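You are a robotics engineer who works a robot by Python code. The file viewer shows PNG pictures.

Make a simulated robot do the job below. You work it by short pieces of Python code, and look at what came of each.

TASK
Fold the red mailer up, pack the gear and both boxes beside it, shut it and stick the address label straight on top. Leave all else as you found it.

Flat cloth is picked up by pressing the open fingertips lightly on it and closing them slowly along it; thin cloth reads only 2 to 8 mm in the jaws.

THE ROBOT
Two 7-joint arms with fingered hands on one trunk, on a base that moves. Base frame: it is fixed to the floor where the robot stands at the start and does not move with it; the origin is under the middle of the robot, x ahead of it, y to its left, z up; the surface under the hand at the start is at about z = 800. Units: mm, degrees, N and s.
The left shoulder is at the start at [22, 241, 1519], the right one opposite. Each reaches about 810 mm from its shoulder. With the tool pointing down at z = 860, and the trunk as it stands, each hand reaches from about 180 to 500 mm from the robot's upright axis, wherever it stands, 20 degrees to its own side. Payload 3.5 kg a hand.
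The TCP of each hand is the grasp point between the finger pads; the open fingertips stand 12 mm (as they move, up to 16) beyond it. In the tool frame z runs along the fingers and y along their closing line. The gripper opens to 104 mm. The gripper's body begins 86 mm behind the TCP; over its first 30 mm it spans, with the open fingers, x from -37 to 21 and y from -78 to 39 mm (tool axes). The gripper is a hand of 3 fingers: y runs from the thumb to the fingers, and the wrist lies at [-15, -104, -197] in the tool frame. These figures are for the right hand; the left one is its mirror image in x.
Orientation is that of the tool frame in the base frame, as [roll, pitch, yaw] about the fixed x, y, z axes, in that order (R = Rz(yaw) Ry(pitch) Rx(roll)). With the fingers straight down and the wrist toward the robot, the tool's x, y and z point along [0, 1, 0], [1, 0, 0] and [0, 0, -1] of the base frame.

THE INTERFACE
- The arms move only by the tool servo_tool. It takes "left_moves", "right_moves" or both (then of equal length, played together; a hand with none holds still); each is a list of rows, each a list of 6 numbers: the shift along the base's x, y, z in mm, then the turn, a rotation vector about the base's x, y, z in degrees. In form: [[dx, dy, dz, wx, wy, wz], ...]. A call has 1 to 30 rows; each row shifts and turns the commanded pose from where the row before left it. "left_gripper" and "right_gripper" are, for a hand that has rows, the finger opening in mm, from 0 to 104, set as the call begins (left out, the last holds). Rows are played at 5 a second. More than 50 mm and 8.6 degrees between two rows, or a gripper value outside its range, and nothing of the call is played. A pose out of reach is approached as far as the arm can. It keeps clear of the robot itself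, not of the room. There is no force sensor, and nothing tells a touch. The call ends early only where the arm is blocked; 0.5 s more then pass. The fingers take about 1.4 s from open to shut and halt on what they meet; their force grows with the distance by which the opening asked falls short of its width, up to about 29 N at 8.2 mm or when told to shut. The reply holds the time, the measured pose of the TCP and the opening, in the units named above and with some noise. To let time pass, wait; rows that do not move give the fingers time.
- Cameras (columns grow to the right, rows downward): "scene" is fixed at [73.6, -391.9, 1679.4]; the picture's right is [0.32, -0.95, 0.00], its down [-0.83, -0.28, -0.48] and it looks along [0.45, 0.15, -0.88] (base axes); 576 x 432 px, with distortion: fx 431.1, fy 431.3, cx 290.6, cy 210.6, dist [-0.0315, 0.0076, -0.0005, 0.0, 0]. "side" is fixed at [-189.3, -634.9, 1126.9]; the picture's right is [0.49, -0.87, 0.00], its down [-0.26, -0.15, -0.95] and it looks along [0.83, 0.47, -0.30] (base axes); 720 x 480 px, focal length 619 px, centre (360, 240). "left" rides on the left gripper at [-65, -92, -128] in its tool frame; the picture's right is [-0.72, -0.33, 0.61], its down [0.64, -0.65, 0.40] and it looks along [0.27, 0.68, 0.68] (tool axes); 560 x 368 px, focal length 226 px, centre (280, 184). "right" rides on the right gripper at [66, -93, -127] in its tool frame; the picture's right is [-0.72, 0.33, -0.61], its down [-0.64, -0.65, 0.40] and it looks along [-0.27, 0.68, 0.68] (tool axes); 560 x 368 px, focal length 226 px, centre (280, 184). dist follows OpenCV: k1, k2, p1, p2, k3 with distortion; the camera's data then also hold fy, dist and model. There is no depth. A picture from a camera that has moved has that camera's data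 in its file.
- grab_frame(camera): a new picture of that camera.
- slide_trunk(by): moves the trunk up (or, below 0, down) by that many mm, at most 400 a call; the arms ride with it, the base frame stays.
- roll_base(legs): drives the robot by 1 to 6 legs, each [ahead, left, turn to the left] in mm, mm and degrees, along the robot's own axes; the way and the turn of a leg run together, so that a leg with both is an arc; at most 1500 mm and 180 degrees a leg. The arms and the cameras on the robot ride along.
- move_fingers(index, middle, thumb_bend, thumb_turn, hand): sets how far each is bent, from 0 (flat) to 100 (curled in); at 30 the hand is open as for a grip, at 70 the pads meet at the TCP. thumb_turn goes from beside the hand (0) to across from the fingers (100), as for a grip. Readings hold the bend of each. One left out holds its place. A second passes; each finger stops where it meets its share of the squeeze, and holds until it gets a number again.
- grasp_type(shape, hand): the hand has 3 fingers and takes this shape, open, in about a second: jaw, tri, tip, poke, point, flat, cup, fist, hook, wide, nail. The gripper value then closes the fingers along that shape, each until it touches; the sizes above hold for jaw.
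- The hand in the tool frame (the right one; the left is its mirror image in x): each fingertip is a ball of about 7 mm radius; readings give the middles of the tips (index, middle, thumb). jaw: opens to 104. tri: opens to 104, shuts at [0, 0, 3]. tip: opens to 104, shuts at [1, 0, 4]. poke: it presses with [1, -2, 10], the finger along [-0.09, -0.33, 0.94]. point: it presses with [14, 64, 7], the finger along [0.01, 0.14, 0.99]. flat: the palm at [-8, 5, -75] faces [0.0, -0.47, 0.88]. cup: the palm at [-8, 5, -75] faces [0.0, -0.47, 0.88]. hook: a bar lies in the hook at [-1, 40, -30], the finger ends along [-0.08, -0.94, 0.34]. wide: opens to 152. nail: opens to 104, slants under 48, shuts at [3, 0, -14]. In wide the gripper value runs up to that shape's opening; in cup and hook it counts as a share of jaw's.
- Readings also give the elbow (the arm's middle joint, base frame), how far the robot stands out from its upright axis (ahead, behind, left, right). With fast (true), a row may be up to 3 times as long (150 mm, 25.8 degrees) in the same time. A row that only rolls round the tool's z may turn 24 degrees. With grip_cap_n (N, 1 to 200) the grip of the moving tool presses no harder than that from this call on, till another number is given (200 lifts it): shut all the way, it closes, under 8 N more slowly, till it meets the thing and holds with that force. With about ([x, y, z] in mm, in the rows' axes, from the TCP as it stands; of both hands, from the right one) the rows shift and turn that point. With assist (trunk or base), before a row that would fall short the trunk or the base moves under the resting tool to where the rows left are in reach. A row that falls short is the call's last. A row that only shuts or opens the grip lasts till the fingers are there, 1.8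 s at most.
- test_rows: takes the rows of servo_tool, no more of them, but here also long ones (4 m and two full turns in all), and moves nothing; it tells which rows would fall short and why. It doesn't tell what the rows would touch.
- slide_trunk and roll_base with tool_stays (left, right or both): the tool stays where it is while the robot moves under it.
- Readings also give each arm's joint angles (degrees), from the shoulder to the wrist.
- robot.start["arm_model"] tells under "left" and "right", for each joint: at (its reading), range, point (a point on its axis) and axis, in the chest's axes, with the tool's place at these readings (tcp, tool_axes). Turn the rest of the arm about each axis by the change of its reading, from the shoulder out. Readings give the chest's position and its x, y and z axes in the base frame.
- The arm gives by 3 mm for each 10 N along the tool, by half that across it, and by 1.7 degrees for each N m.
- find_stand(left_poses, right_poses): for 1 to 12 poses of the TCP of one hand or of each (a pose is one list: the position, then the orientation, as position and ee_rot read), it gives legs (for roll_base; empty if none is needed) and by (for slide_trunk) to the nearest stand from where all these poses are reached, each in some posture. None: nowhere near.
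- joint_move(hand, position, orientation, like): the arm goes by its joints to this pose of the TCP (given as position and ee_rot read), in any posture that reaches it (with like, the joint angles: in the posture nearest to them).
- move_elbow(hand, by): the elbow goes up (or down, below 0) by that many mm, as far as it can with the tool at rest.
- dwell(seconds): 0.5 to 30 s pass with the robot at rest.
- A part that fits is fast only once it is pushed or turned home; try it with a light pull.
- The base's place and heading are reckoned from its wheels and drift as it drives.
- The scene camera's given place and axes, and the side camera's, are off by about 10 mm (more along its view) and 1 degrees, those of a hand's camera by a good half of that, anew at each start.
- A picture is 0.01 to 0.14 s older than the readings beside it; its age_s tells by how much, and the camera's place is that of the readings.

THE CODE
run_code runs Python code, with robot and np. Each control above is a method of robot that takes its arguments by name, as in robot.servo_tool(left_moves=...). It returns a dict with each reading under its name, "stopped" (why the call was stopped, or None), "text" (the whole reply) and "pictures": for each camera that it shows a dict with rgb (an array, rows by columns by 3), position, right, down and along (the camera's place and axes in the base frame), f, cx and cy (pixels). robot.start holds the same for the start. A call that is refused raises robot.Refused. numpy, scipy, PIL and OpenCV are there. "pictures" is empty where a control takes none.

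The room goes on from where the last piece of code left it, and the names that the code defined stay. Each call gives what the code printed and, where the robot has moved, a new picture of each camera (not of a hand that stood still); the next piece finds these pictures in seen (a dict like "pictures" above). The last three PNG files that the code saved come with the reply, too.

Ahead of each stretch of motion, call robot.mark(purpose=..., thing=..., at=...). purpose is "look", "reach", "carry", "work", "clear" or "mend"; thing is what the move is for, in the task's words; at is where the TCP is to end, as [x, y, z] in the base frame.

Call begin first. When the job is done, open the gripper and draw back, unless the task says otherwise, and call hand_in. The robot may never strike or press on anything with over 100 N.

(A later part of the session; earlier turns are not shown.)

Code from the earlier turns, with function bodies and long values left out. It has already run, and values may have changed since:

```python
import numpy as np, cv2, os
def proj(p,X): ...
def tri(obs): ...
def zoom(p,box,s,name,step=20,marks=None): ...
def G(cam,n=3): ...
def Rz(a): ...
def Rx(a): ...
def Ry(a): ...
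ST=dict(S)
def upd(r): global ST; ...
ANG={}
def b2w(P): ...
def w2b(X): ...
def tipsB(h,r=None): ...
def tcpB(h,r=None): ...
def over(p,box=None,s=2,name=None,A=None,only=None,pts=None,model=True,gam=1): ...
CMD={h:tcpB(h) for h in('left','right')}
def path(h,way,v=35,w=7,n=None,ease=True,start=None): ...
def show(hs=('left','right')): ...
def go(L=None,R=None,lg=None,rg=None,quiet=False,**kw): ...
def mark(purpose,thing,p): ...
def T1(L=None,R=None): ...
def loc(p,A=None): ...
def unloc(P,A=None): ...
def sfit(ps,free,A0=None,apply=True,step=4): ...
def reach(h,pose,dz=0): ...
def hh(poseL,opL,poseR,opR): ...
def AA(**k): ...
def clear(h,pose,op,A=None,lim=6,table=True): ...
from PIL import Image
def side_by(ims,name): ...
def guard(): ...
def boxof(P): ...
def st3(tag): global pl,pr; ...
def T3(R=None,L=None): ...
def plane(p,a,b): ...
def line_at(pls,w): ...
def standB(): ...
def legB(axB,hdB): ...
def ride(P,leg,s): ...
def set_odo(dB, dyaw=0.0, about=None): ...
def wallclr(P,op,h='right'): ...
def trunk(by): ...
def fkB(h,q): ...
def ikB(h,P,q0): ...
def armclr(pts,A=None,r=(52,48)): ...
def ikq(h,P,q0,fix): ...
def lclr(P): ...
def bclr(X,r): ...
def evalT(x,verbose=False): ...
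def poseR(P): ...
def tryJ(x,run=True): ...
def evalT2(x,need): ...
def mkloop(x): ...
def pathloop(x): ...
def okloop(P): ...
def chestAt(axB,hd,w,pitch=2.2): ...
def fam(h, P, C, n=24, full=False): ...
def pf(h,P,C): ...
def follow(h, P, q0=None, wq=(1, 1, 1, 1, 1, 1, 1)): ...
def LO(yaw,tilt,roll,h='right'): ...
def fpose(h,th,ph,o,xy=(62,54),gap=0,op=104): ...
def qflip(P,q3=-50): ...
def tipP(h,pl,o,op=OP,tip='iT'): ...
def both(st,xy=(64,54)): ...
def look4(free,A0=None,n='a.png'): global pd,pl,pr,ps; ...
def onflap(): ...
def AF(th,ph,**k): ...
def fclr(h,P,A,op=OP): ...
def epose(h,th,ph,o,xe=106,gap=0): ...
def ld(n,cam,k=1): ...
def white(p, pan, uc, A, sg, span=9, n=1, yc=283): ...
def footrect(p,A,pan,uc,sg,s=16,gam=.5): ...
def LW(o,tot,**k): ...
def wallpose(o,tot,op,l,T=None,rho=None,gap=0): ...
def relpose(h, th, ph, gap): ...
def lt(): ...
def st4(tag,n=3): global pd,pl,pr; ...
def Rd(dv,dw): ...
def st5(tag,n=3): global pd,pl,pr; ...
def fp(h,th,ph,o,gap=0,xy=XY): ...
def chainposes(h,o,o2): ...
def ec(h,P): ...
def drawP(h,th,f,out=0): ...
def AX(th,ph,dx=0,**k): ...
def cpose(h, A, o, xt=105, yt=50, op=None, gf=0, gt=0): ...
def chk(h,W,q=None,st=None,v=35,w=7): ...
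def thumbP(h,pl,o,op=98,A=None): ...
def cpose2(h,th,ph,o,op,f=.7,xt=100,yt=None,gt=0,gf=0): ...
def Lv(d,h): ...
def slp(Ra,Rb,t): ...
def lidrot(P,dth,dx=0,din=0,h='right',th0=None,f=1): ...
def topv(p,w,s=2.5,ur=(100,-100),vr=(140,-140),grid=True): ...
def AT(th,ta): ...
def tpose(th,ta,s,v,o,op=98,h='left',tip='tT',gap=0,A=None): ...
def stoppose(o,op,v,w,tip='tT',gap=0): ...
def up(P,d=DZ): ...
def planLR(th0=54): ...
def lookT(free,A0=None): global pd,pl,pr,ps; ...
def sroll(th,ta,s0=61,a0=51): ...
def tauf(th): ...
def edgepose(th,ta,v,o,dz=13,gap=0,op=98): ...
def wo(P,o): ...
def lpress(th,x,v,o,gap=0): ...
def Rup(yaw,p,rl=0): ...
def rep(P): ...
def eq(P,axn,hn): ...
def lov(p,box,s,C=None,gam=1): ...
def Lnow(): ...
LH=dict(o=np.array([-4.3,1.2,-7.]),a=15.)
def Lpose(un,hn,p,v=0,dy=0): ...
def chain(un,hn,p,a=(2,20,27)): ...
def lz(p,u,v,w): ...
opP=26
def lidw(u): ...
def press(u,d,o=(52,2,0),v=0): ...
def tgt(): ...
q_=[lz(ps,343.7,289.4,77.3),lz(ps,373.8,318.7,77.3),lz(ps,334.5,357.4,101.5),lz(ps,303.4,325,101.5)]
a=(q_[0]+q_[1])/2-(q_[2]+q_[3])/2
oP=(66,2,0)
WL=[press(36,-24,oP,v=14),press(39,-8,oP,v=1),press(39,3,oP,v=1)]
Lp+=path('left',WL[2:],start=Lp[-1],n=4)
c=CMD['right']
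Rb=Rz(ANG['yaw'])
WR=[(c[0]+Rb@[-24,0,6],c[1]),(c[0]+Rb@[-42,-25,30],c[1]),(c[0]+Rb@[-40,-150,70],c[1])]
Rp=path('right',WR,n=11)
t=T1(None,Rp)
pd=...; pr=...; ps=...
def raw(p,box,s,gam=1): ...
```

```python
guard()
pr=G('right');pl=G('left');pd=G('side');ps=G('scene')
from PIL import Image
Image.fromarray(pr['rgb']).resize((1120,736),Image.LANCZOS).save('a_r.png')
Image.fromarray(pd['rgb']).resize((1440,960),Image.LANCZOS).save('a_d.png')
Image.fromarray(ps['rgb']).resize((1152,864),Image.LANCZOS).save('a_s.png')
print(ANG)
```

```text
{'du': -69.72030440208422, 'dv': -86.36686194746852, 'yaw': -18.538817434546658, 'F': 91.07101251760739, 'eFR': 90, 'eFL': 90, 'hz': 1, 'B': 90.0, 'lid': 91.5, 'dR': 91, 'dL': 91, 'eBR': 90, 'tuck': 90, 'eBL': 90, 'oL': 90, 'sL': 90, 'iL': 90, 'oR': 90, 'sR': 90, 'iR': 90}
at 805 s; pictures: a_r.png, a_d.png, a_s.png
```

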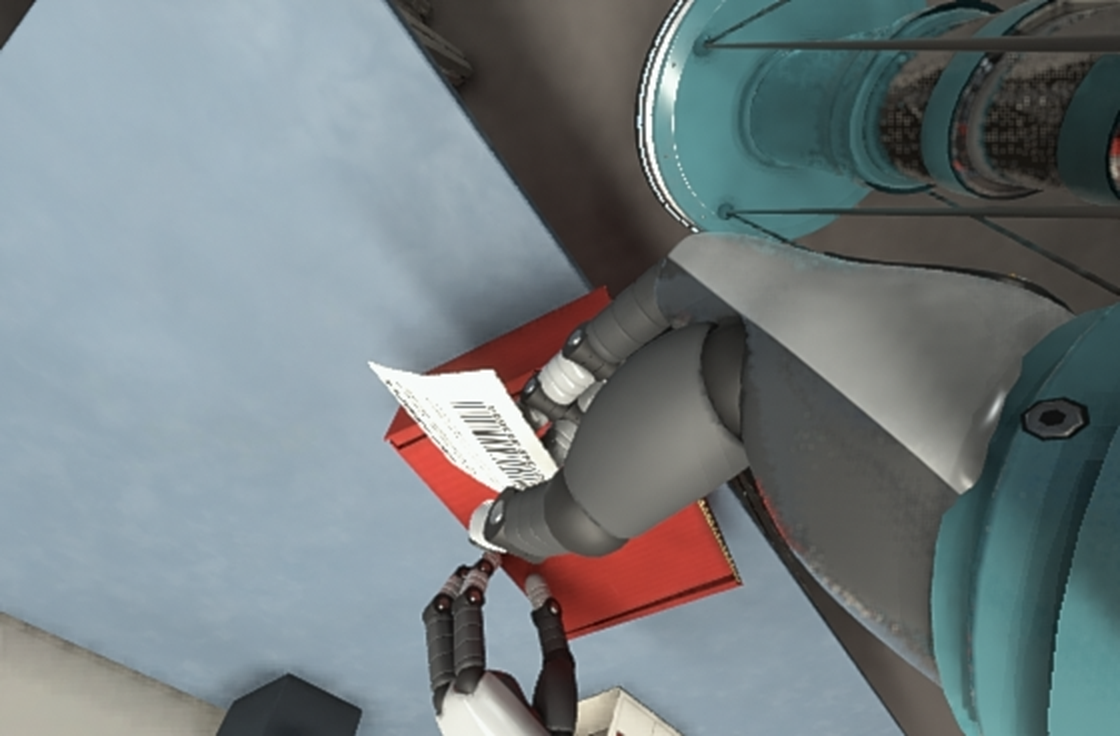

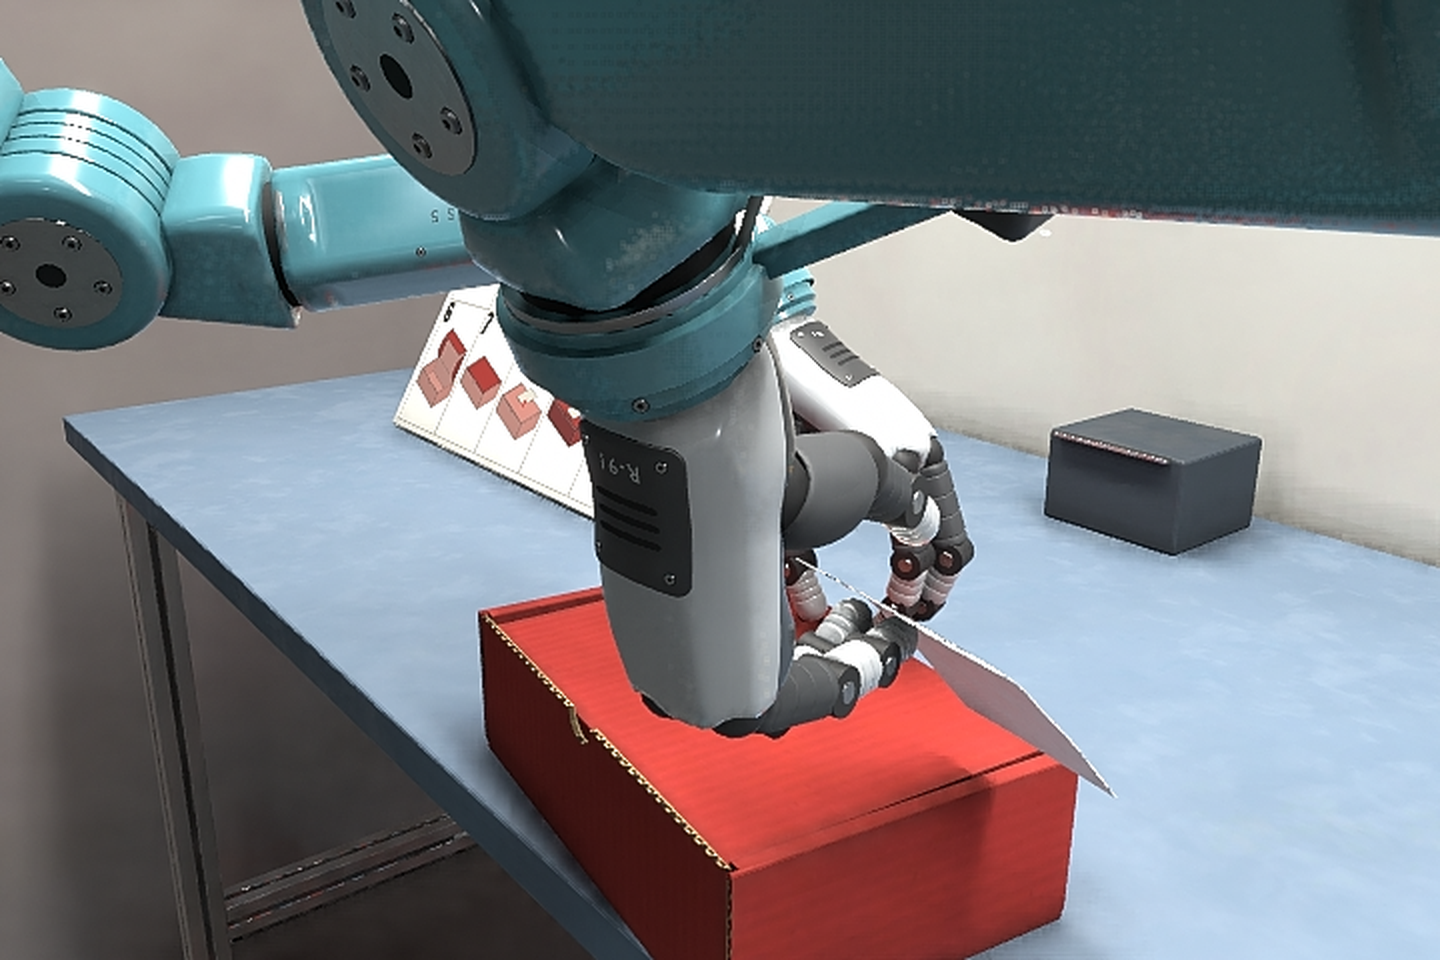

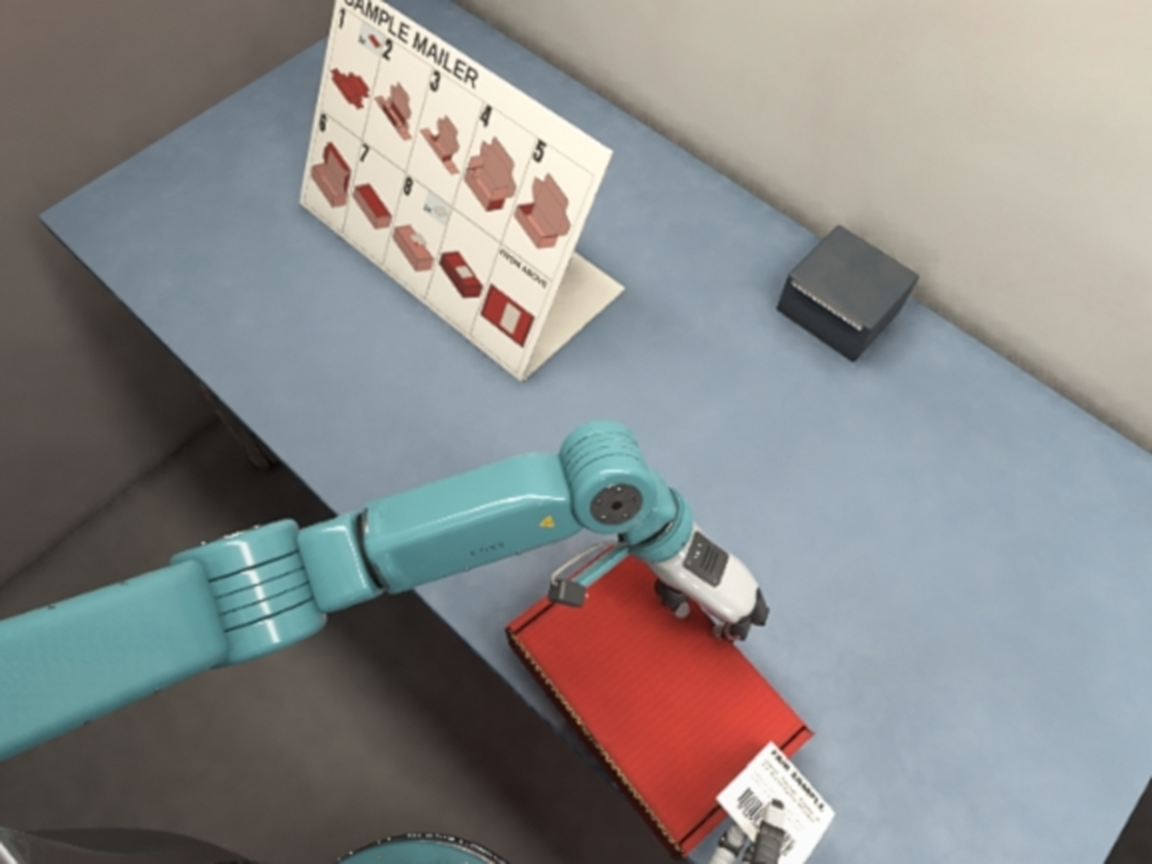

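```python
guard()
show()
raw(pr,(170,160,330,290),7).save('a_r.png')
raw(pd,(380,250,580,420),6).save('a_d.png')
im=Image.new('RGB',(1400,800))
im.paste(raw(ps,(340,350,440,432),7),(0,0))
im.paste(Image.fromarray(pl['rgb']).resize((700,460),Image.LANCZOS),(700,0))
im.save('a_s.png')
print(LH)
print([k for k in ST.keys()])
```

```text
left tcp [  0.14 -95.19  90.4 ] ytr [-79.6   1.8   0.1] err [-1.19 -0.52  3.75] 0.25 open 24.3 q [47.6, 1.2, -39.7, 63.4, -128.2, 67.6, 138.4]
   tips [[-2.8, -116.2, 86.6], [14.7, -113.6, 87.0], [-3.5, -74.9, 86.7]] tool [[-6.7, 20.0, 4.4], [11.0, 20.6, 4.1], [0.1, -20.7, 3.1]] [59.0, 60.0, 61.0, 100.0]
right tcp [-152.7  -214.75  169.8 ] ytr [167.25 -64.97 -14.79] err [-2.83 -0.75  0.04] 0.11 open 22.7 q [63.3, 53.0, -90.9, 141.2, 30.2, -79.2, -94.0]
   tips [[-151.6, -221.1, 162.8], [-152.0, -204.5, 164.5], [-135.5, -215.5, 196.9]] tool [[7.1, 5.3, 3.5], [-9.6, 5.5, 3.4], [-2.0, -31.7, 4.5]] [70.0, 71.0, 56.0, 100.0]
chest [-490.76   -7.46  477.1 ] pitch 4.1 t 804.4
{'o': array([-4.3,  1.2, -7. ]), 'a': 15.0}
['stopped', 'text', 'clock', 'left_position', 'left_ee_rot', 'left_opening', 'left_shape', 'left_bend', 'left_fingertips', 'left_joint angles', 'left_elbow', 'right_position', 'right_ee_rot', 'right_opening', 'right_shape', 'right_bend', 'right_fingertips', 'right_joint angles', 'right_elbow', 'trunk travel left (down, up)', 'robot x, y, heading', 'stands out', 'chest position', 'chest axes', 'pictures', 'arm_model', 'left hand out of reach, approached as far as the arm can', "left joints allow a turn about the tool's z of", "right joints allow a turn about the tool's z of", 'taken']
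at 805 s; pictures: a_r.png, a_d.png, a_s.png
```

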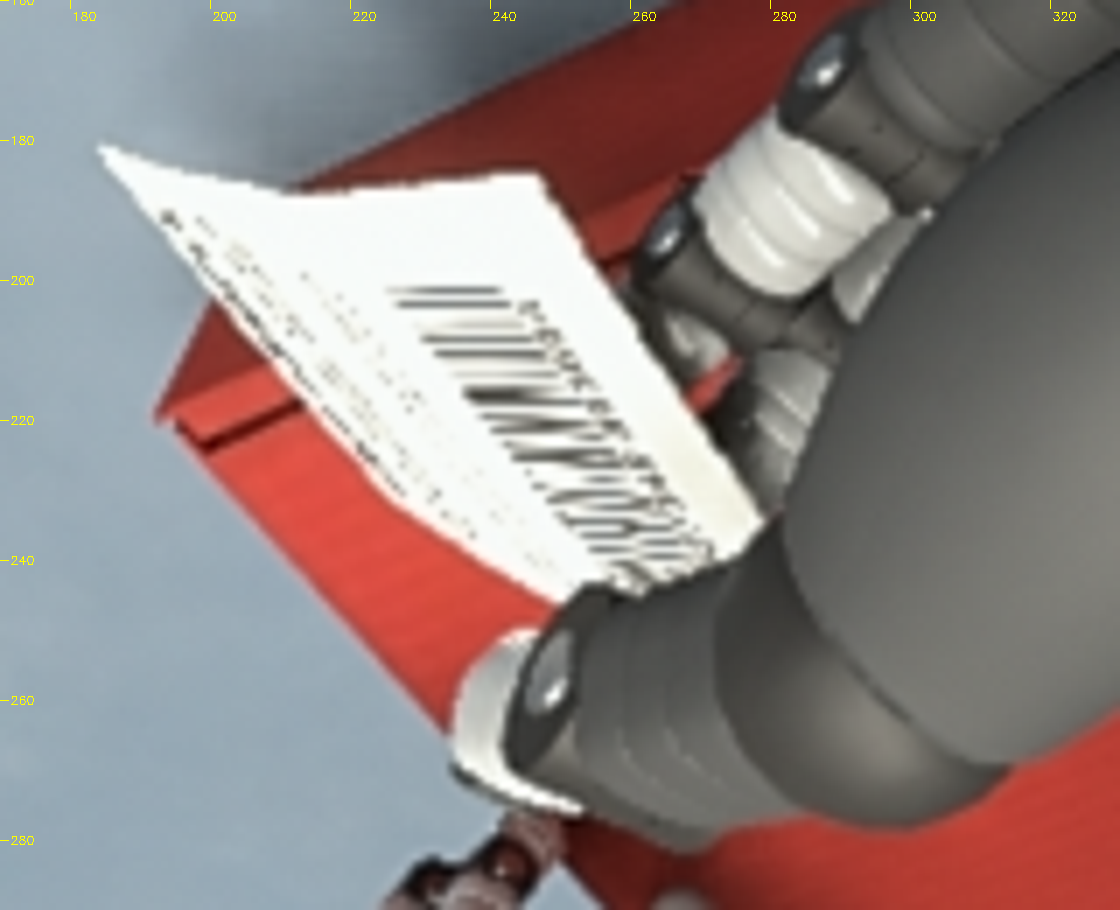

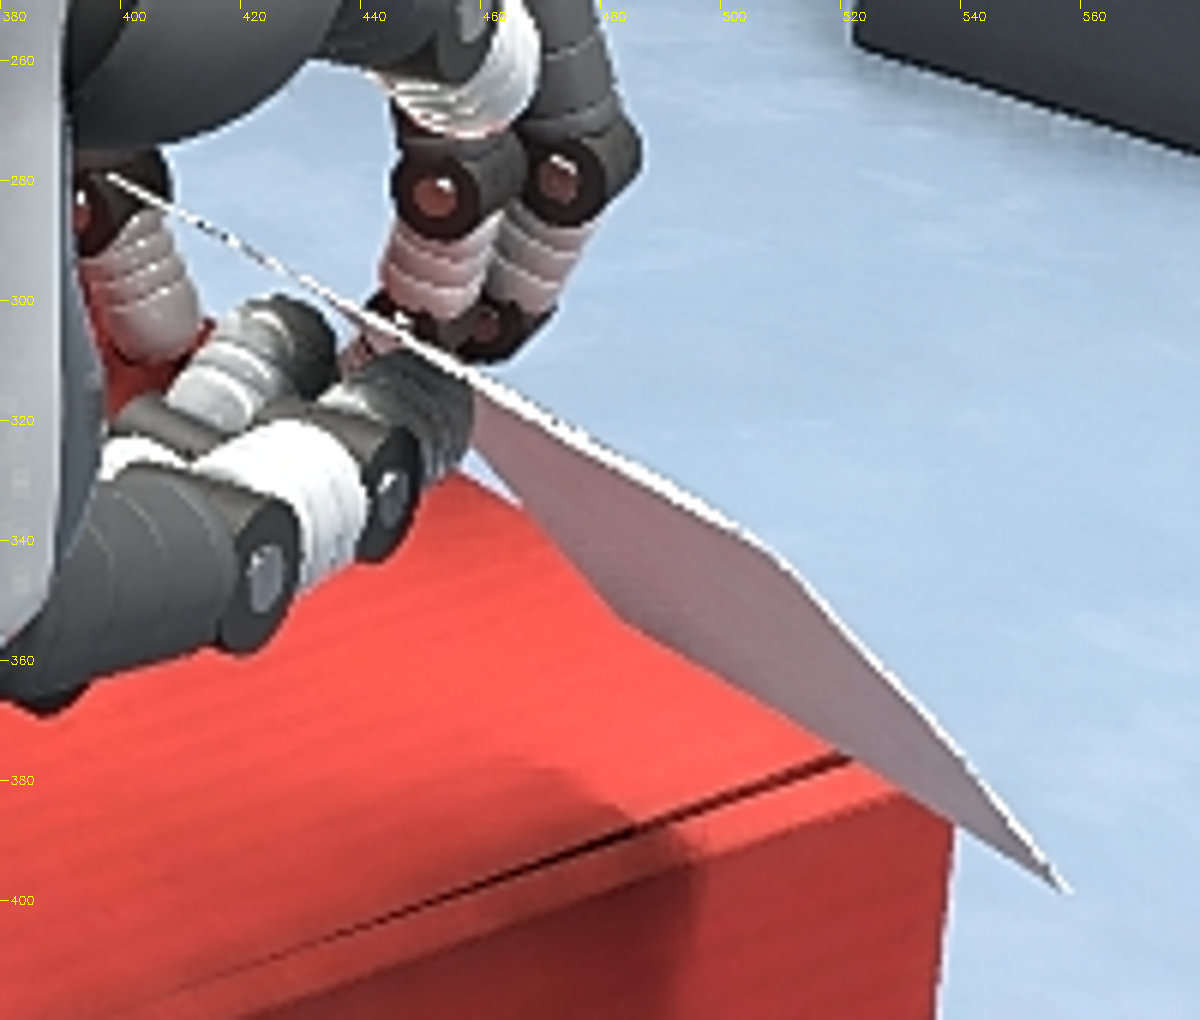

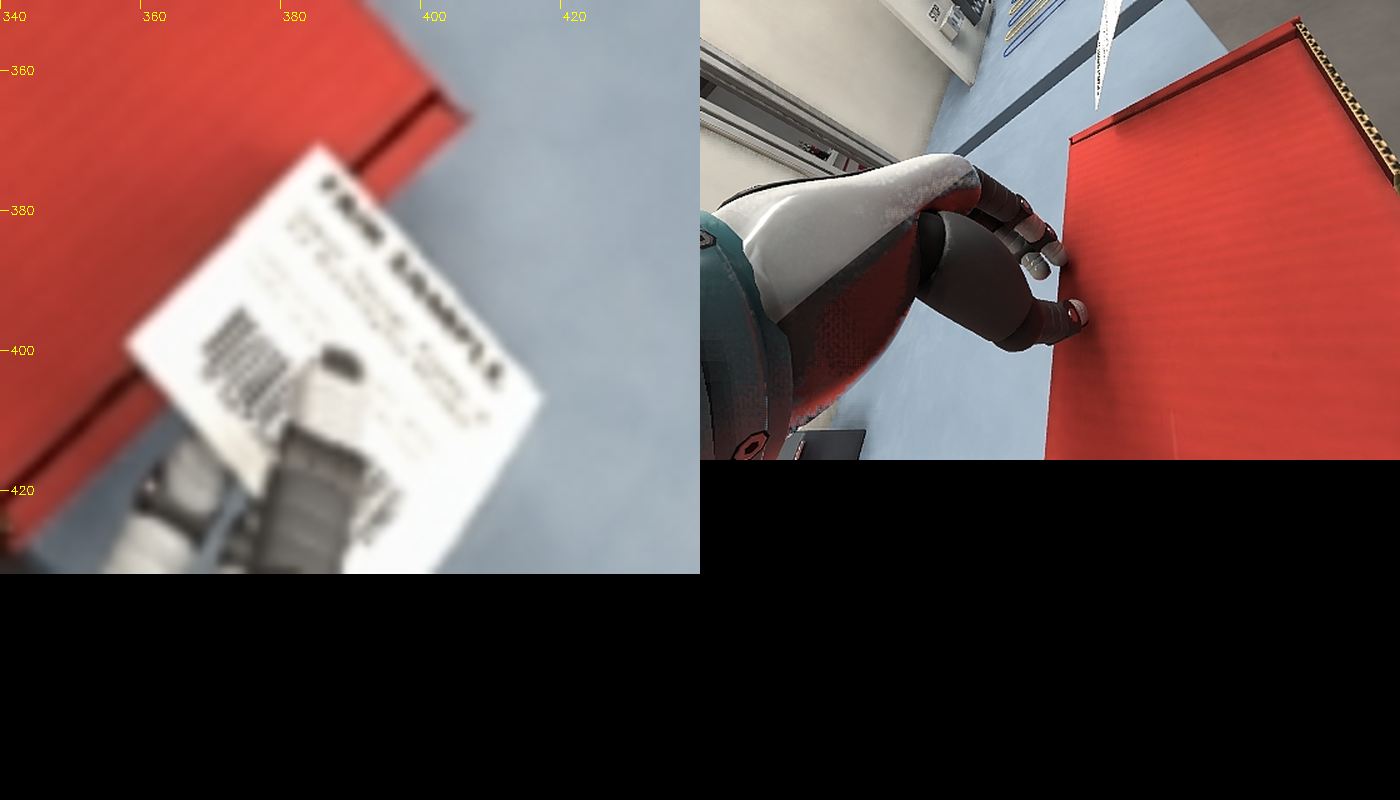

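```python
guard()
from scipy.optimize import least_squares
LW_,LL_=79.,114.8
def labpts(o,R,hs,n=4):
    # returns left and right edge points (n+1 each), near to far, R: x along label, y left, z up
    P=[np.array(o,float)];Rk=R
    for k in range(n):
        P.append(P[-1]+Rk[:,0]*LL_/n)
        if k<n-1: Rk=Rk@Ry(hs[k])
    P=np.array(P); return P+R[:,1]*LW_/2,P-R[:,1]*LW_/2
def fitlab(obs,x0,n=4,ball=None,wsh=.5):
    cams=[]
    for c,*_ in obs:
        if not any(c is d for d in cams): cams.append(c)
    def un(x): return x[:3],Rz(x[3])@Ry(x[4])@Rx(x[5]),x[6:5+n]
    def res(x):
        o,R,hs=un(x); Lf,Rt=labpts(o,R,hs,n); r=[]
        for c,side,k,u,v in obs:
            i=[j for j,d in enumerate(cams) if d is c][0]
            X=(Lf if side=='L' else Rt)[k]
            r+=list(proj(c,b2w(X[None]))[0]+x[5+n+2*i:7+n+2*i]-[u,v])
        r+=list(wsh*x[5+n:]); r+=list(.02*hs)
        if ball is not None: r.append(2*((o-ball)@R[:,2]-7.2))
        return np.array(r)
    s=least_squares(res,np.r_[x0,np.zeros(2*len(cams))]); return un(s.x),s
obs=[(pr,'R',0,247,184.7),(pr,'R',-1,184,180.6),(pr,'L',-1,226,231),
     (pd,'L',0,397.5,279),(pd,'R',0,507,341),(pd,'R',-1,558.5,398),(pd,'L',-1,483,352.5),
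     (ps,'L',-1,385.7,370.3),(ps,'R',-1,417.7,406.8),(ps,'L',0,357.7,399)]
ball=tipsB('right')[0]
for n in (3,4):
    (o_,R_,hs_),s=fitlab(obs,np.r_[-158,-214,175,-18,35,0,[5]*(n-1)],n,ball)
    print(n,s.x.round(1),'\n res',s.fun.round(1))
    print(' ball in label frame',((ball-o_)@R_).round(1),' middle',((tipsB('right')[1]-o_)@R_).round(1))
    Lf,Rt=labpts(o_,R_,hs_,n); print(' R edge px in right cam',proj(pr,b2w(Rt)).round(1).tolist()); print(' side',proj(pd,b2w(Rt)).round(1).tolist())
    pT,RT=tcpB('right'); print(' o in tool',((o_-pT)@RT).round(1),' R in tool',(RT.T@R_).round(3).tolist())
print(Lf.round(1),Rt.round(1))
```

```text
3 [-154.7 -214.8  172.3  -12.5   20.2    3.2   30.7    5.8    0.9   -2.4    7.     0.9    1.     0.4] 
 res [-10.4  -6.    2.9   3.2   7.3   3.4   9.5   5.9 -16.5  -7.5   5.3   3.   -0.1  -1.7  -2.5  -0.8  -0.2  -2.    2.6   2.7   0.4  -1.2   3.5   0.4   0.5   0.2
   0.6   0.1  -0.2]
 ball in label frame [ 7.4 -5.9 -7.1]  middle [ 3.2 10.2 -7.8]
 R edge px in right cam [[235.7, 181.1], [200.4, 196.1], [190.3, 191.8], [186.0, 186.3]]
 side [[483.6, 332.6], [523.2, 337.3], [542.8, 368.3], [556.8, 400.1]]
 o in tool [-0.3 -1.4 -2.9]  R in tool [[0.25, -0.968, 0.03], [-0.085, -0.053, -0.995], [0.965, 0.246, -0.096]]
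4 [-154.6 -214.7  171.9  -12.6   16.7    3.1   26.8    9.9    3.2    0.8   -2.4    7.     0.4    1.     0.5] 
 res [-10.4  -6.    3.    3.3   7.3   3.3   9.5   5.9 -16.5  -7.4   5.3   3.   -0.   -1.6  -2.5  -0.8  -0.3  -2.1   2.5   2.7   0.4  -1.2   3.5   0.2   0.5   0.3
   0.5   0.2   0.1  -0.1]
 ball in label frame [ 6.8 -6.  -7.1]  middle [ 2.5 10.1 -7.6]
 R edge px in right cam [[235.8, 181.0], [207.3, 194.1], [194.8, 193.9], [189.2, 190.2], [186.1, 186.2]]
 side [[483.5, 333.2], [514.6, 334.1], [533.5, 353.6], [546.3, 377.2], [556.7, 400.6]]
 o in tool [-0.3 -1.1 -2.6]  R in tool [[0.25, -0.968, 0.015], [-0.144, -0.053, -0.988], [0.957, 0.245, -0.153]]
[[-145.4 -176.3  174. ]
 [-118.6 -182.3  165.7]
 [ -98.1 -186.2  146. ]
 [ -81.2 -189.   123. ]
 [ -65.5 -191.5   99. ]] [[-163.8 -253.   169.8]
 [-137.  -259.   161.6]
 [-116.5 -262.9  141.8]
 [ -99.6 -265.7  118.8]
 [ -84.  -268.2   94.9]]
at 805 s; pictures: none, as the robot has not moved
```

```python
guard()
C={}
for nm,ob in dict(NR=[(pr,247,184.7),(pd,507,341)],FR=[(pr,184,180.6),(pd,558.5,398),(ps,417.7,406.8)],FL=[(pr,226,231),(pd,483,352.5),(ps,385.7,370.3)],NL=[(pd,397.5,279),(ps,357.7,399)],K=[(pr,211,187.8),(pd,507,341)],FR2=[(pr,184,180.6),(pd,558.5,398)],FR3=[(pd,558.5,398),(ps,417.7,406.8)],FL2=[(pd,483,352.5),(ps,385.7,370.3)]).items():
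    X,e=tri(ob); C[nm]=w2b(X); print(nm,C[nm].round(1),e)
for a,b in [('NL','NR'),('FL','FR'),('NL','FL'),('NR','FR'),('NR','K'),('K','FR')]: print(a,b,np.linalg.norm(C[a]-C[b]).round(1))
print(proj(pr,b2w(tipsB('right'))),proj(pd,b2w(tipsB('right'))),proj(ps,b2w(tipsB('right'))))
over(pd,(380,250,580,420),s=6).save('a_d.png') if hasattr(over(pd,(380,250,580,420),s=6),'save') else Image.fromarray(over(pd,(380,250,580,420),s=6)).save('a_d.png')
```

```text
NR [-160.5 -254.5  166.2] [array([-15.3,  -4.5]), array([-18.7,  -3.2])]
FR [ -88.7 -271.9   99. ] [array([0.3, 2.6]), array([0.9, 2.1]), array([0.1, 1. ])]
FL [ -64.4 -198.8   97.5] [array([1.1, 2.1]), array([1.6, 2.1]), array([0.2, 0.6])]
NL [-144.2 -172.8  176.6] [array([-0.4,  0. ]), array([ 0.2, -0. ])]
K [-142.4 -258.7  159. ] [array([2. , 0.1]), array([ 2.3, -0.3])]
FR2 [ -95.  -273.9  104.5] [array([ 0.2, -0. ]), array([ 0.3, -0.1])]
FR3 [ -87.6 -270.8   99.7] [array([ 0.1, -0. ]), array([-0.1,  0. ])]
FL2 [ -64.3 -197.6   99. ] [array([ 0.4, -0.1]), array([-0.2,  0. ])]
NL NR 84.0
FL FR 77.0
NL FL 115.3
NR FR 99.9
NR K 20.0
K FR 81.6
[[259.89 212.31]
 [276.06 225.2 ]
 [247.25 262.56]] [[449.04 321.65]
 [427.39 312.  ]
 [458.66 262.25]] [[381.7  422.58]
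 [372.23 416.34]
 [387.92 409.21]]
at 805 s; pictures: a_d.png
```

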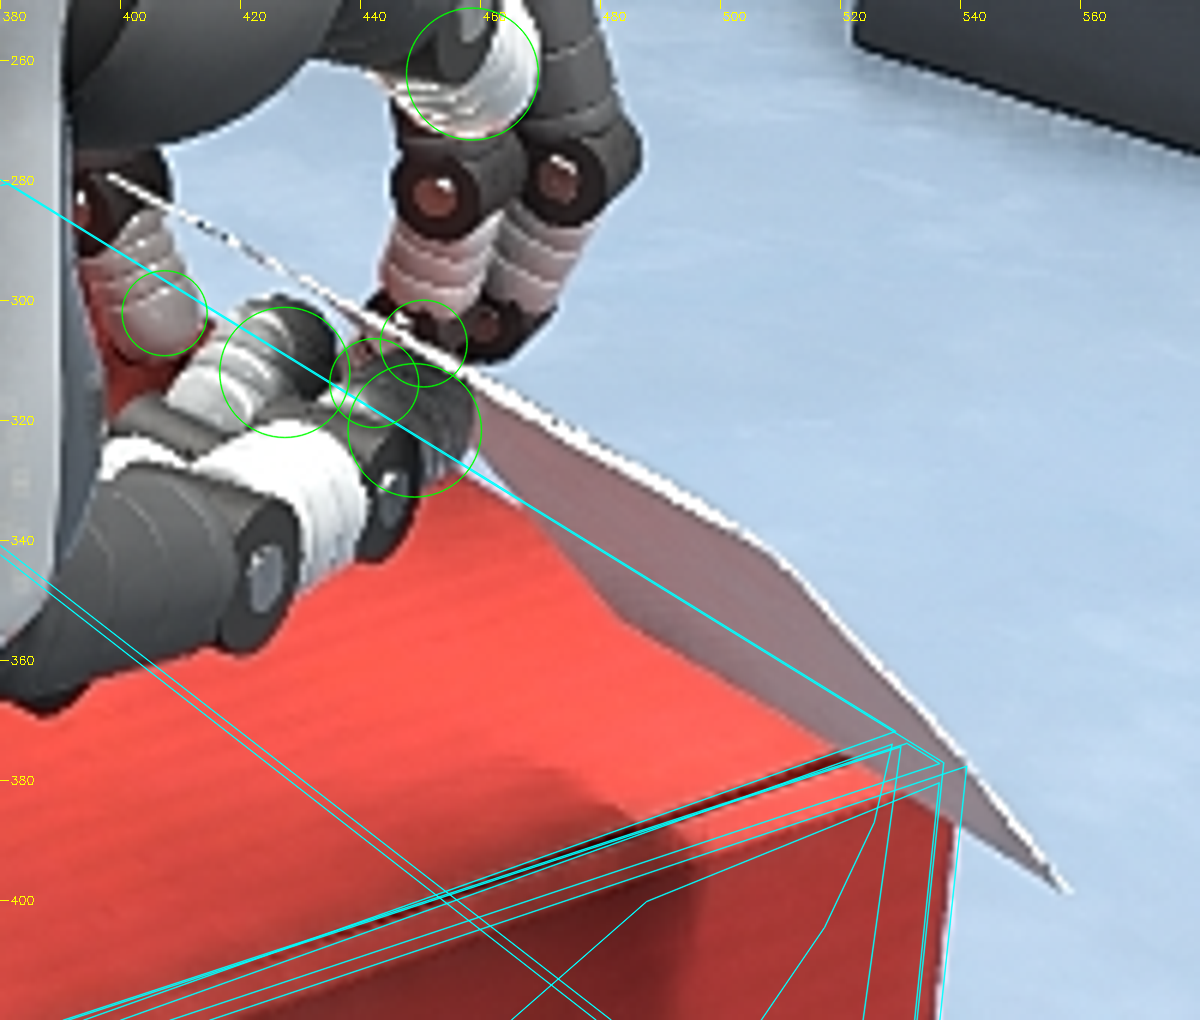

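```python
guard()
obs=[(pr,'R',0,247,184.7),(pr,'R',-1,184,180.6),(pr,'L',-1,226,231),(pr,'R',1,211,187.8),
     (pd,'L',0,397.5,279),(pd,'R',1,507,341),(pd,'R',-1,558.5,398),(pd,'L',-1,483,352.5),
     (ps,'L',-1,385.7,370.3),(ps,'R',-1,417.7,406.8),(ps,'L',0,357.7,399)]
for n in (3,4):
    (o_,R_,hs_),s=fitlab(obs,np.r_[-158,-214,175,-18,35,0,[5]*(n-1)],n,ball)
    print(n,s.x.round(1),'\n res',s.fun.round(1))
    print(' ball in label frame',((ball-o_)@R_).round(1),' middle',((tipsB('right')[1]-o_)@R_).round(1))
    Lf,Rt=labpts(o_,R_,hs_,n)
    pT,RT=tcpB('right'); print(' o in tool',((o_-pT)@RT).round(1),' R in tool',(RT.T@R_).round(3).tolist())
print(Lf.round(1),Rt.round(1))
OUT=np.vstack([Lf,Rt[::-1]])
im=Image.new('RGB',(1500,800))
im.paste(lov(pr,np.array((170,160,330,290)),5,OUT),(0,0)); im.paste(lov(pd,np.array((390,260,565,420)),4,OUT),(800,0)); im.save('a_r.png')
print('orig R in tool',(Rup(LH['a'],0).T).round(3))
```

```text
3 [-154.8 -207.9  175.6  -18.3   32.4    0.     8.7   13.    -0.8   -4.    -0.5   -0.3    0.2    0.7] 
 res [-0.8  0.4 -0.8 -0.8  0.8  0.6  1.1  0.8 -1.9 -0.4  1.6  0.4  0.6  1.3 -0.2 -1.3 -0.1 -0.2  0.5  1.2 -0.5 -1.2 -0.4 -2.  -0.2 -0.1  0.1  0.3  0.2  0.3 -0.4]
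 ball in label frame [ 13.  -11.5  -7. ]  middle [ 7.4  4.2 -8.6]
 o in tool [-7.4 -3.8 -4. ]  R in tool [[0.331, -0.94, 0.083], [0.13, -0.042, -0.991], [0.935, 0.339, 0.108]]
4 [-155.4 -210.7  174.7  -17.6   28.4    0.8   -2.1   20.7   21.8   -1.3   -2.1    0.4    0.4   -0.1   -0.7] 
 res [-4.1 -1.7 -1.  -0.3  1.2  2.   4.3  0.5  1.3  2.2 -2.1 -3.1  1.1  2.3 -0.4 -1.5 -0.6 -0.1  0.1  1.3  0.5 -1.1 -0.7 -1.1  0.2  0.2 -0.  -0.3 -0.   0.4  0.4
 -0. ]
 ball in label frame [11.6 -8.9 -7.2]  middle [ 6.1  6.8 -8.5]
 o in tool [-4.6 -3.  -4.2]  R in tool [[0.326, -0.943, 0.066], [0.06, -0.049, -0.997], [0.943, 0.329, 0.041]]
[[-143.2 -173.1  175.2]
 [-119.1 -180.7  161.6]
 [ -94.6 -188.5  148.8]
 [ -75.9 -194.3  127.8]
 [ -65.9 -197.2  101.1]] [[-167.6 -248.2  174.3]
 [-143.5 -255.9  160.6]
 [-119.  -263.7  147.9]
 [-100.3 -269.5  126.9]
 [ -90.3 -272.4  100.2]]
orig R in tool [[ 0.26 -0.97  0.  ]
 [ 0.    0.   -1.  ]
 [ 0.97  0.26  0.  ]]
at 805 s; pictures: a_r.png
```

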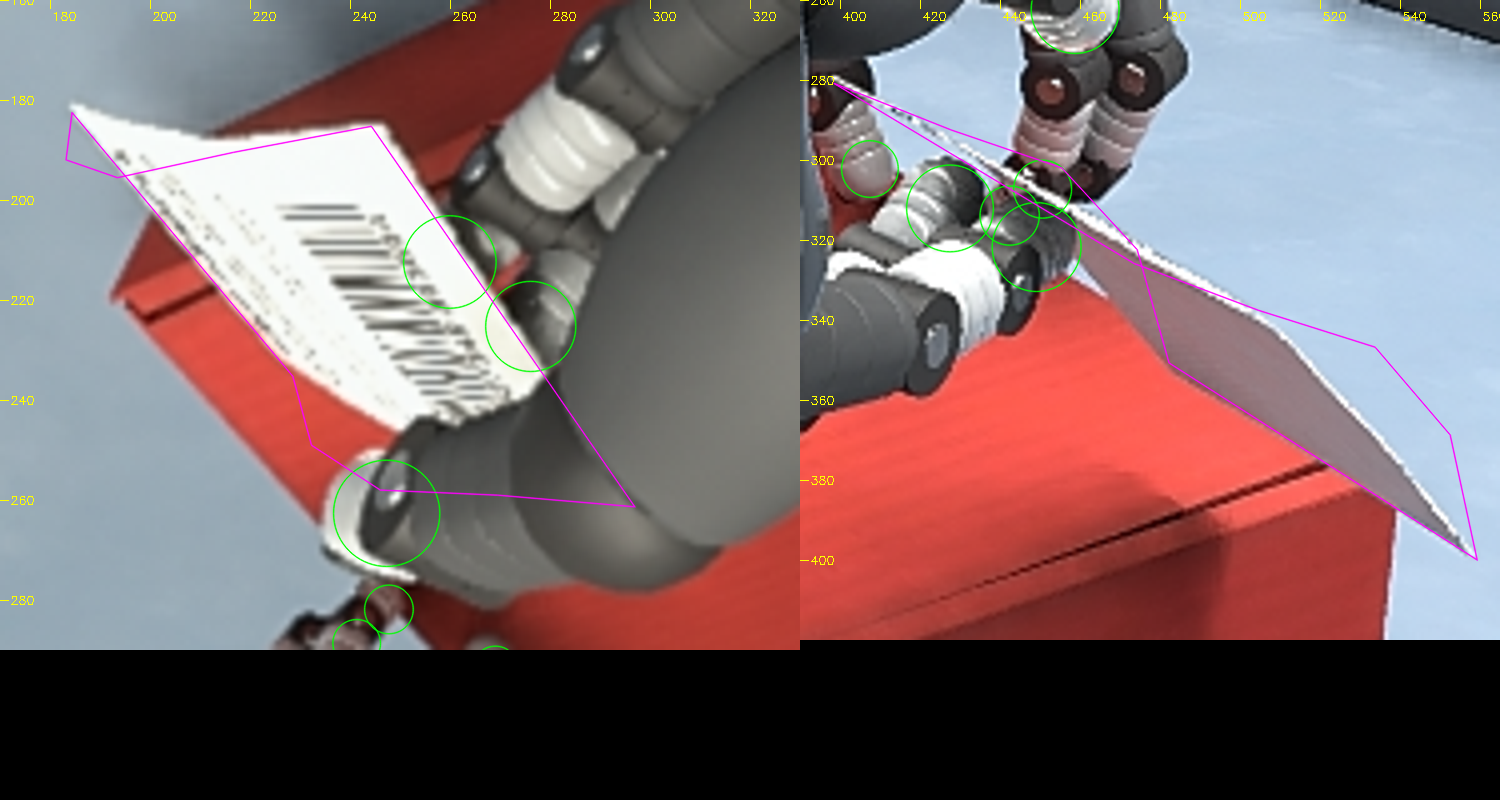

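```python
guard()
raw(pd,(490,325,565,405),12).save('a_d.png')
raw(pr,(178,172,255,240),14).save('a_r.png')
(o_,R_,hs_),s=fitlab(obs,np.r_[-158,-214,175,-18,35,0,5,5],3,ball)
Lf,Rt=labpts(o_,R_,hs_,3);OUT=np.vstack([Lf,Rt[::-1]])
im=Image.new('RGB',(1500,800))
im.paste(lov(pr,np.array((170,160,330,290)),5,OUT),(0,0)); im.paste(lov(pd,np.array((390,260,565,420)),4,OUT),(800,0)); im.save('a_s.png')
```

```text
at 805 s; pictures: a_d.png, a_r.png, a_s.png
```

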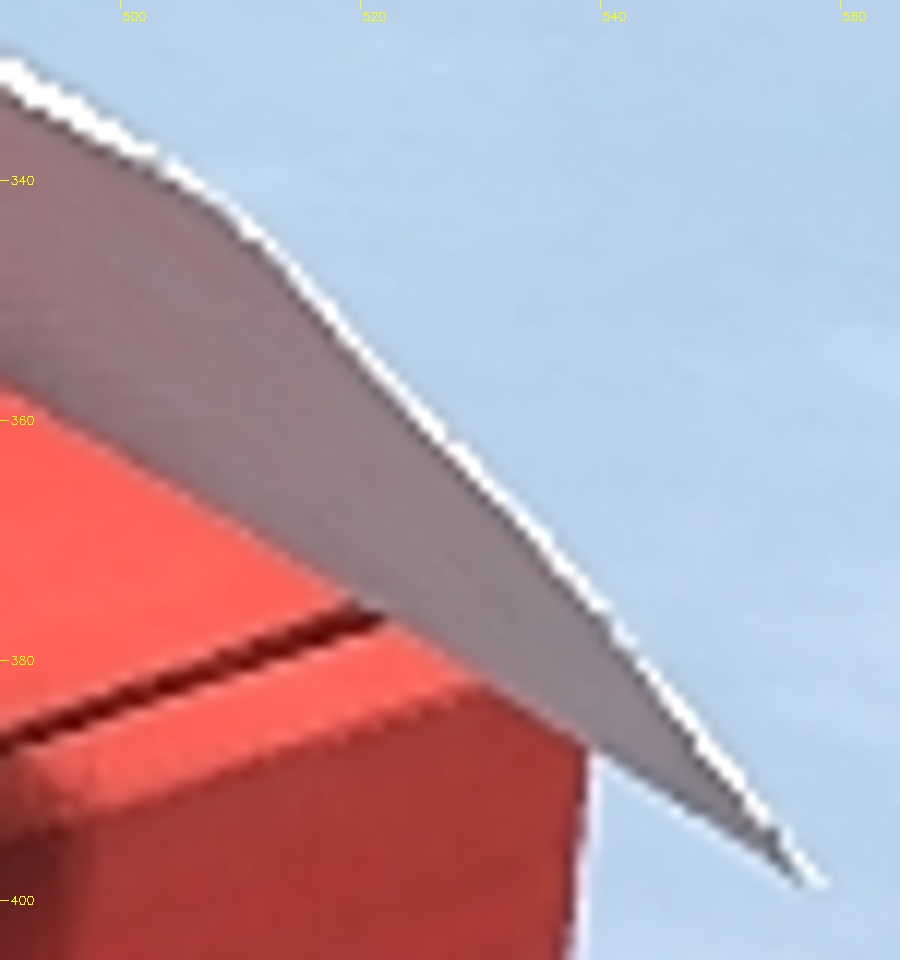

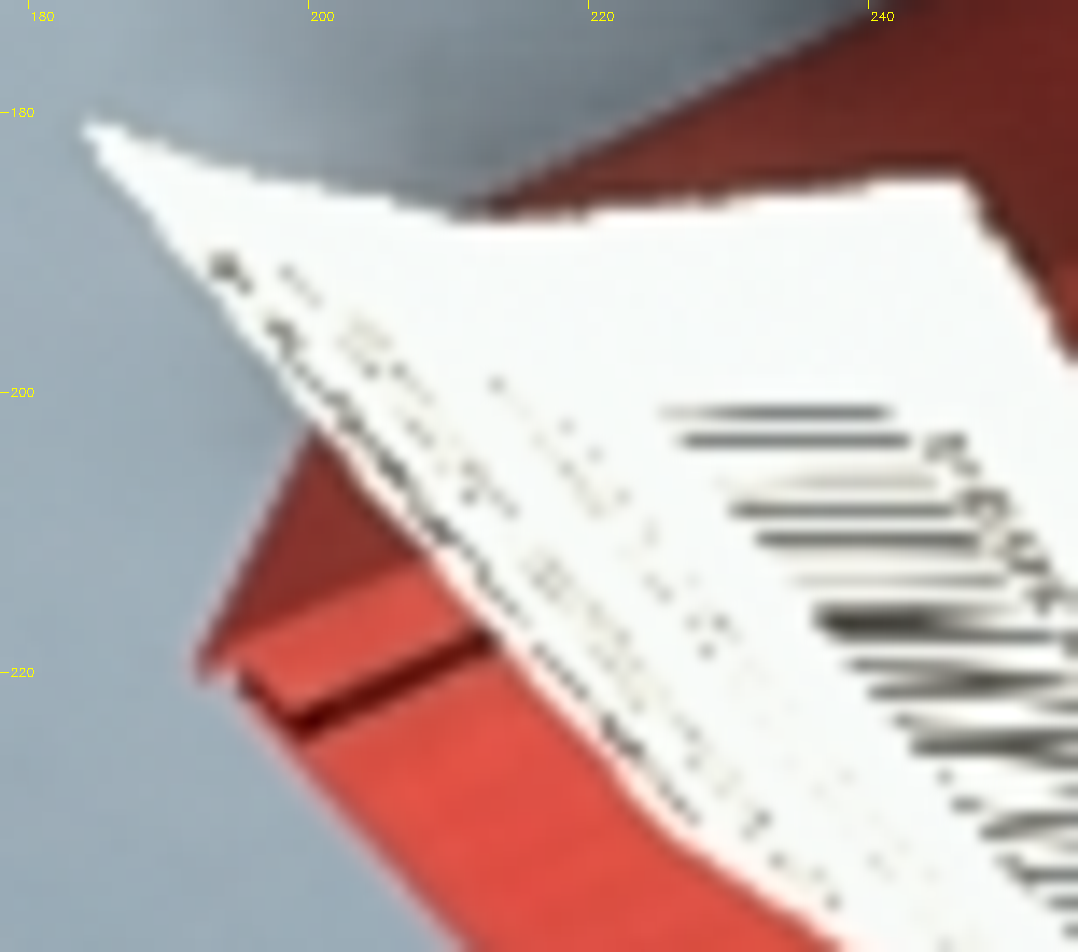

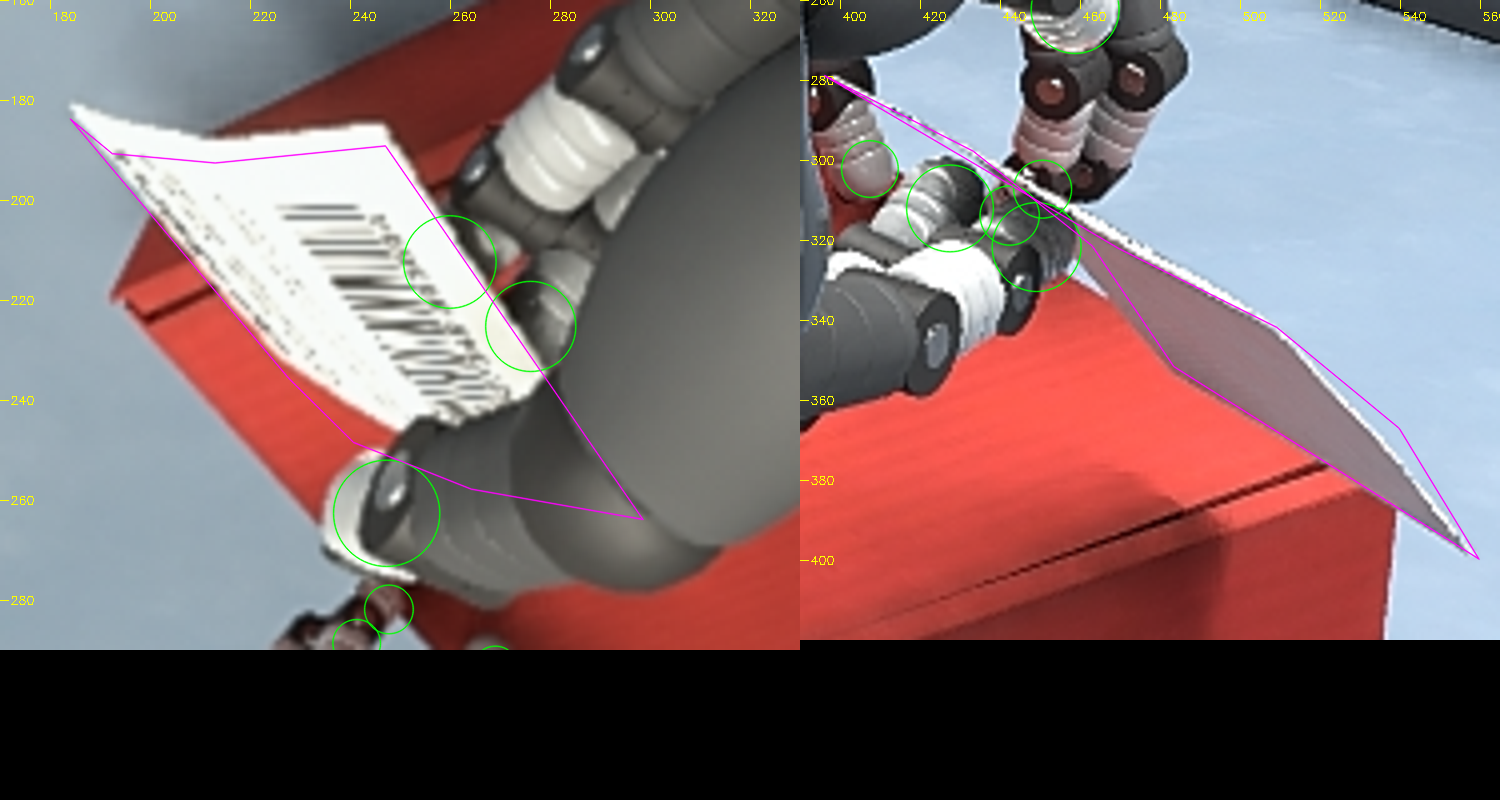

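```python
guard()
def labp(o,R,hs,Ls,Wd=LW_):
    P=[np.array(o,float)];Rk=R
    for k,l in enumerate(Ls):
        P.append(P[-1]+Rk[:,0]*l)
        if k<len(Ls)-1: Rk=Rk@Ry(hs[k])
    P=np.array(P); return P+R[:,1]*Wd/2,P-R[:,1]*Wd/2
def pld(Q,pt):
    best=None
    for a,b in zip(Q,Q[1:]):
        d=b-a;t=np.clip((pt-a)@d/(d@d),0,1);e=pt-a-t*d;s=np.linalg.norm(e)*np.sign(d[0]*e[1]-d[1]*e[0]+1e-12)
        if best is None or abs(s)<abs(best): best=s
    return best
def fitlab2(cor,edg,x0,n,ball,free=True,wsh=.7,LL=LL_):
    cams=[]
    for c,*_ in cor+edg:
        if not any(c is d for d in cams): cams.append(c)
    ci=lambda c:[j for j,d in enumerate(cams) if d is c][0]
    def un(x): 
        l0=x[5+n]; L=x[6+n]
        return x[:3],Rz(x[3])@Ry(x[4])@Rx(x[5]),x[6:5+n],[l0]+[(L-l0)/(n-1)]*(n-1),x[7+n]
    def res(x):
        o,R,hs,Ls,Wd=un(x); Lf,Rt=labp(o,R,hs,Ls,Wd); r=[]; sh=x[8+n:].reshape(-1,2)
        for c,side,k,u,v in cor: r+=list(proj(c,b2w((Lf if side=='L' else Rt)[k][None]))[0]+sh[ci(c)]-[u,v])
        for c,side,pts in edg:
            X={'L':Lf,'R':Rt,'N':np.array([Lf[0],Rt[0]]),'F':np.array([Lf[-1],Rt[-1]])}[side]
            Q=proj(c,b2w(X))+sh[ci(c)]
            r+=[pld(Q,np.array(p,float)) for p in pts]
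        r+=list(wsh*sh.ravel()); r+=list(.02*hs); r+=[(x[5+n]-x[6+n]/n)*(.01 if free else 3),(x[6+n]-LL)*(.2 if free else 3),(x[7+n]-LW_)*(.3 if free else 3)]
        if ball is not None: r.append(1.5*((o-ball)@R[:,2]-7.2))
        return np.array(r)
    s=least_squares(res,np.r_[x0,LL/n,LL,LW_,np.zeros(2*len(cams))]); return un(s.x),s
cor=[(pr,'R',0,247,184.8),(pr,'R',-1,184,180.6),(pr,'L',-1,226,232),(pr,'R',1,211.5,187.8),
     (pd,'L',0,397.5,279),(pd,'R',1,508.5,342.2),(pd,'R',-1,558.5,398.5),(pd,'L',-1,483,352.5),
     (ps,'L',-1,385.7,370.3),(ps,'R',-1,417.7,406.8),(ps,'L',0,357.7,399)]
edg=[(pr,'R',[(190,182.7),(195,184.4),(200,185.3),(205,186.4),(220,187.3),(230,186.4),(240,185.2)]),(pr,'N',[(254.7,198),(270,220),(278.5,233.5)]),(pr,'L',[(238,239.5),(249,246)]),
     (pd,'R',[(490,330.7),(500,336),(520,355),(530,365.3),(540,376),(550,388.5)]),(pd,'N',[(420,290.7),(440,302.5),(460,314)]),(pd,'L',[(467,334)]),(ps,'R',[(403,431)]),(ps,'N',[(377,421)])]
pT,RT=tcpB('right')
for n in (3,4):
    (o_,R_,hs_,Ls_,Wd_),s=fitlab2(cor,edg,np.r_[-158,-214,175,-18,35,0,[5]*(n-1)],n,ball)
    print(n,s.x.round(1),'cost',round(s.cost,1),'\n res',s.fun.round(1))
    print(' ball in label frame',((ball-o_)@R_).round(1),' middle',((tipsB('right')[1]-o_)@R_).round(1))
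    print(' o in tool',((o_-pT)@RT).round(1),' R in tool',(RT.T@R_).round(3).tolist())
```

```text
3 [-158.2 -211.2  178.1  -17.8   34.2    0.2   12.4    1.9   38.4  113.3   76.6   -1.    -1.2   -0.3   -0.5   -0.2   -2.1] cost 7.4 
 res [-1.3  0.3 -0.6  0.1  0.7 -0.1  0.6  0.4 -0.3 -1.   0.5 -0.2  0.2  0.6  0.4 -0.6  0.1  0.4  0.   0.7  0.6 -0.1  0.  -0.1  0.2  0.2  0.2  0.2  0.4  0.   0.
 -0.7 -0.4 -0.6 -0.6 -0.8  0.6  0.2 -0.3 -0.1 -0.4 -0.3 -0.3  0.4  0.4 -0.5 -0.7 -0.8 -0.2 -0.4 -0.1 -1.4  0.2  0.   0.  -0.3 -0.7  0.3]
 ball in label frame [16.3 -7.5 -7.4]  middle [10.8  8.2 -9.1]
 o in tool [-4.5 -4.9 -8.2]  R in tool [[0.322, -0.942, 0.092], [0.161, -0.041, -0.986], [0.933, 0.332, 0.138]]
4 [-158.2 -211.2  178.1  -17.8   34.2    0.2   12.6    0.4    1.7   38.4  113.3   76.6   -1.    -1.2   -0.3   -0.5   -0.1   -2.1] cost 7.5 
 res [-1.3  0.3 -0.6  0.1  0.8 -0.1  0.6  0.5 -0.4 -1.   0.5 -0.3  0.2  0.7  0.4 -0.6  0.1  0.4  0.   0.7  0.6 -0.1  0.2 -0.2  0.1  0.2  0.2  0.2  0.4  0.   0.
 -0.7 -0.4 -0.6 -0.6 -0.8  0.6  0.  -0.3  0.  -0.4 -0.3 -0.3  0.5  0.4 -0.5 -0.7 -0.8 -0.2 -0.4 -0.1 -1.5  0.3  0.   0.   0.1 -0.3 -0.7  0.3]
 ball in label frame [16.3 -7.4 -7.4]  middle [10.8  8.3 -9.1]
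 o in tool [-4.5 -4.9 -8.2]  R in tool [[0.321, -0.943, 0.091], [0.16, -0.041, -0.986], [0.933, 0.332, 0.138]]
at 805 s; pictures: none, as the robot has not moved
```

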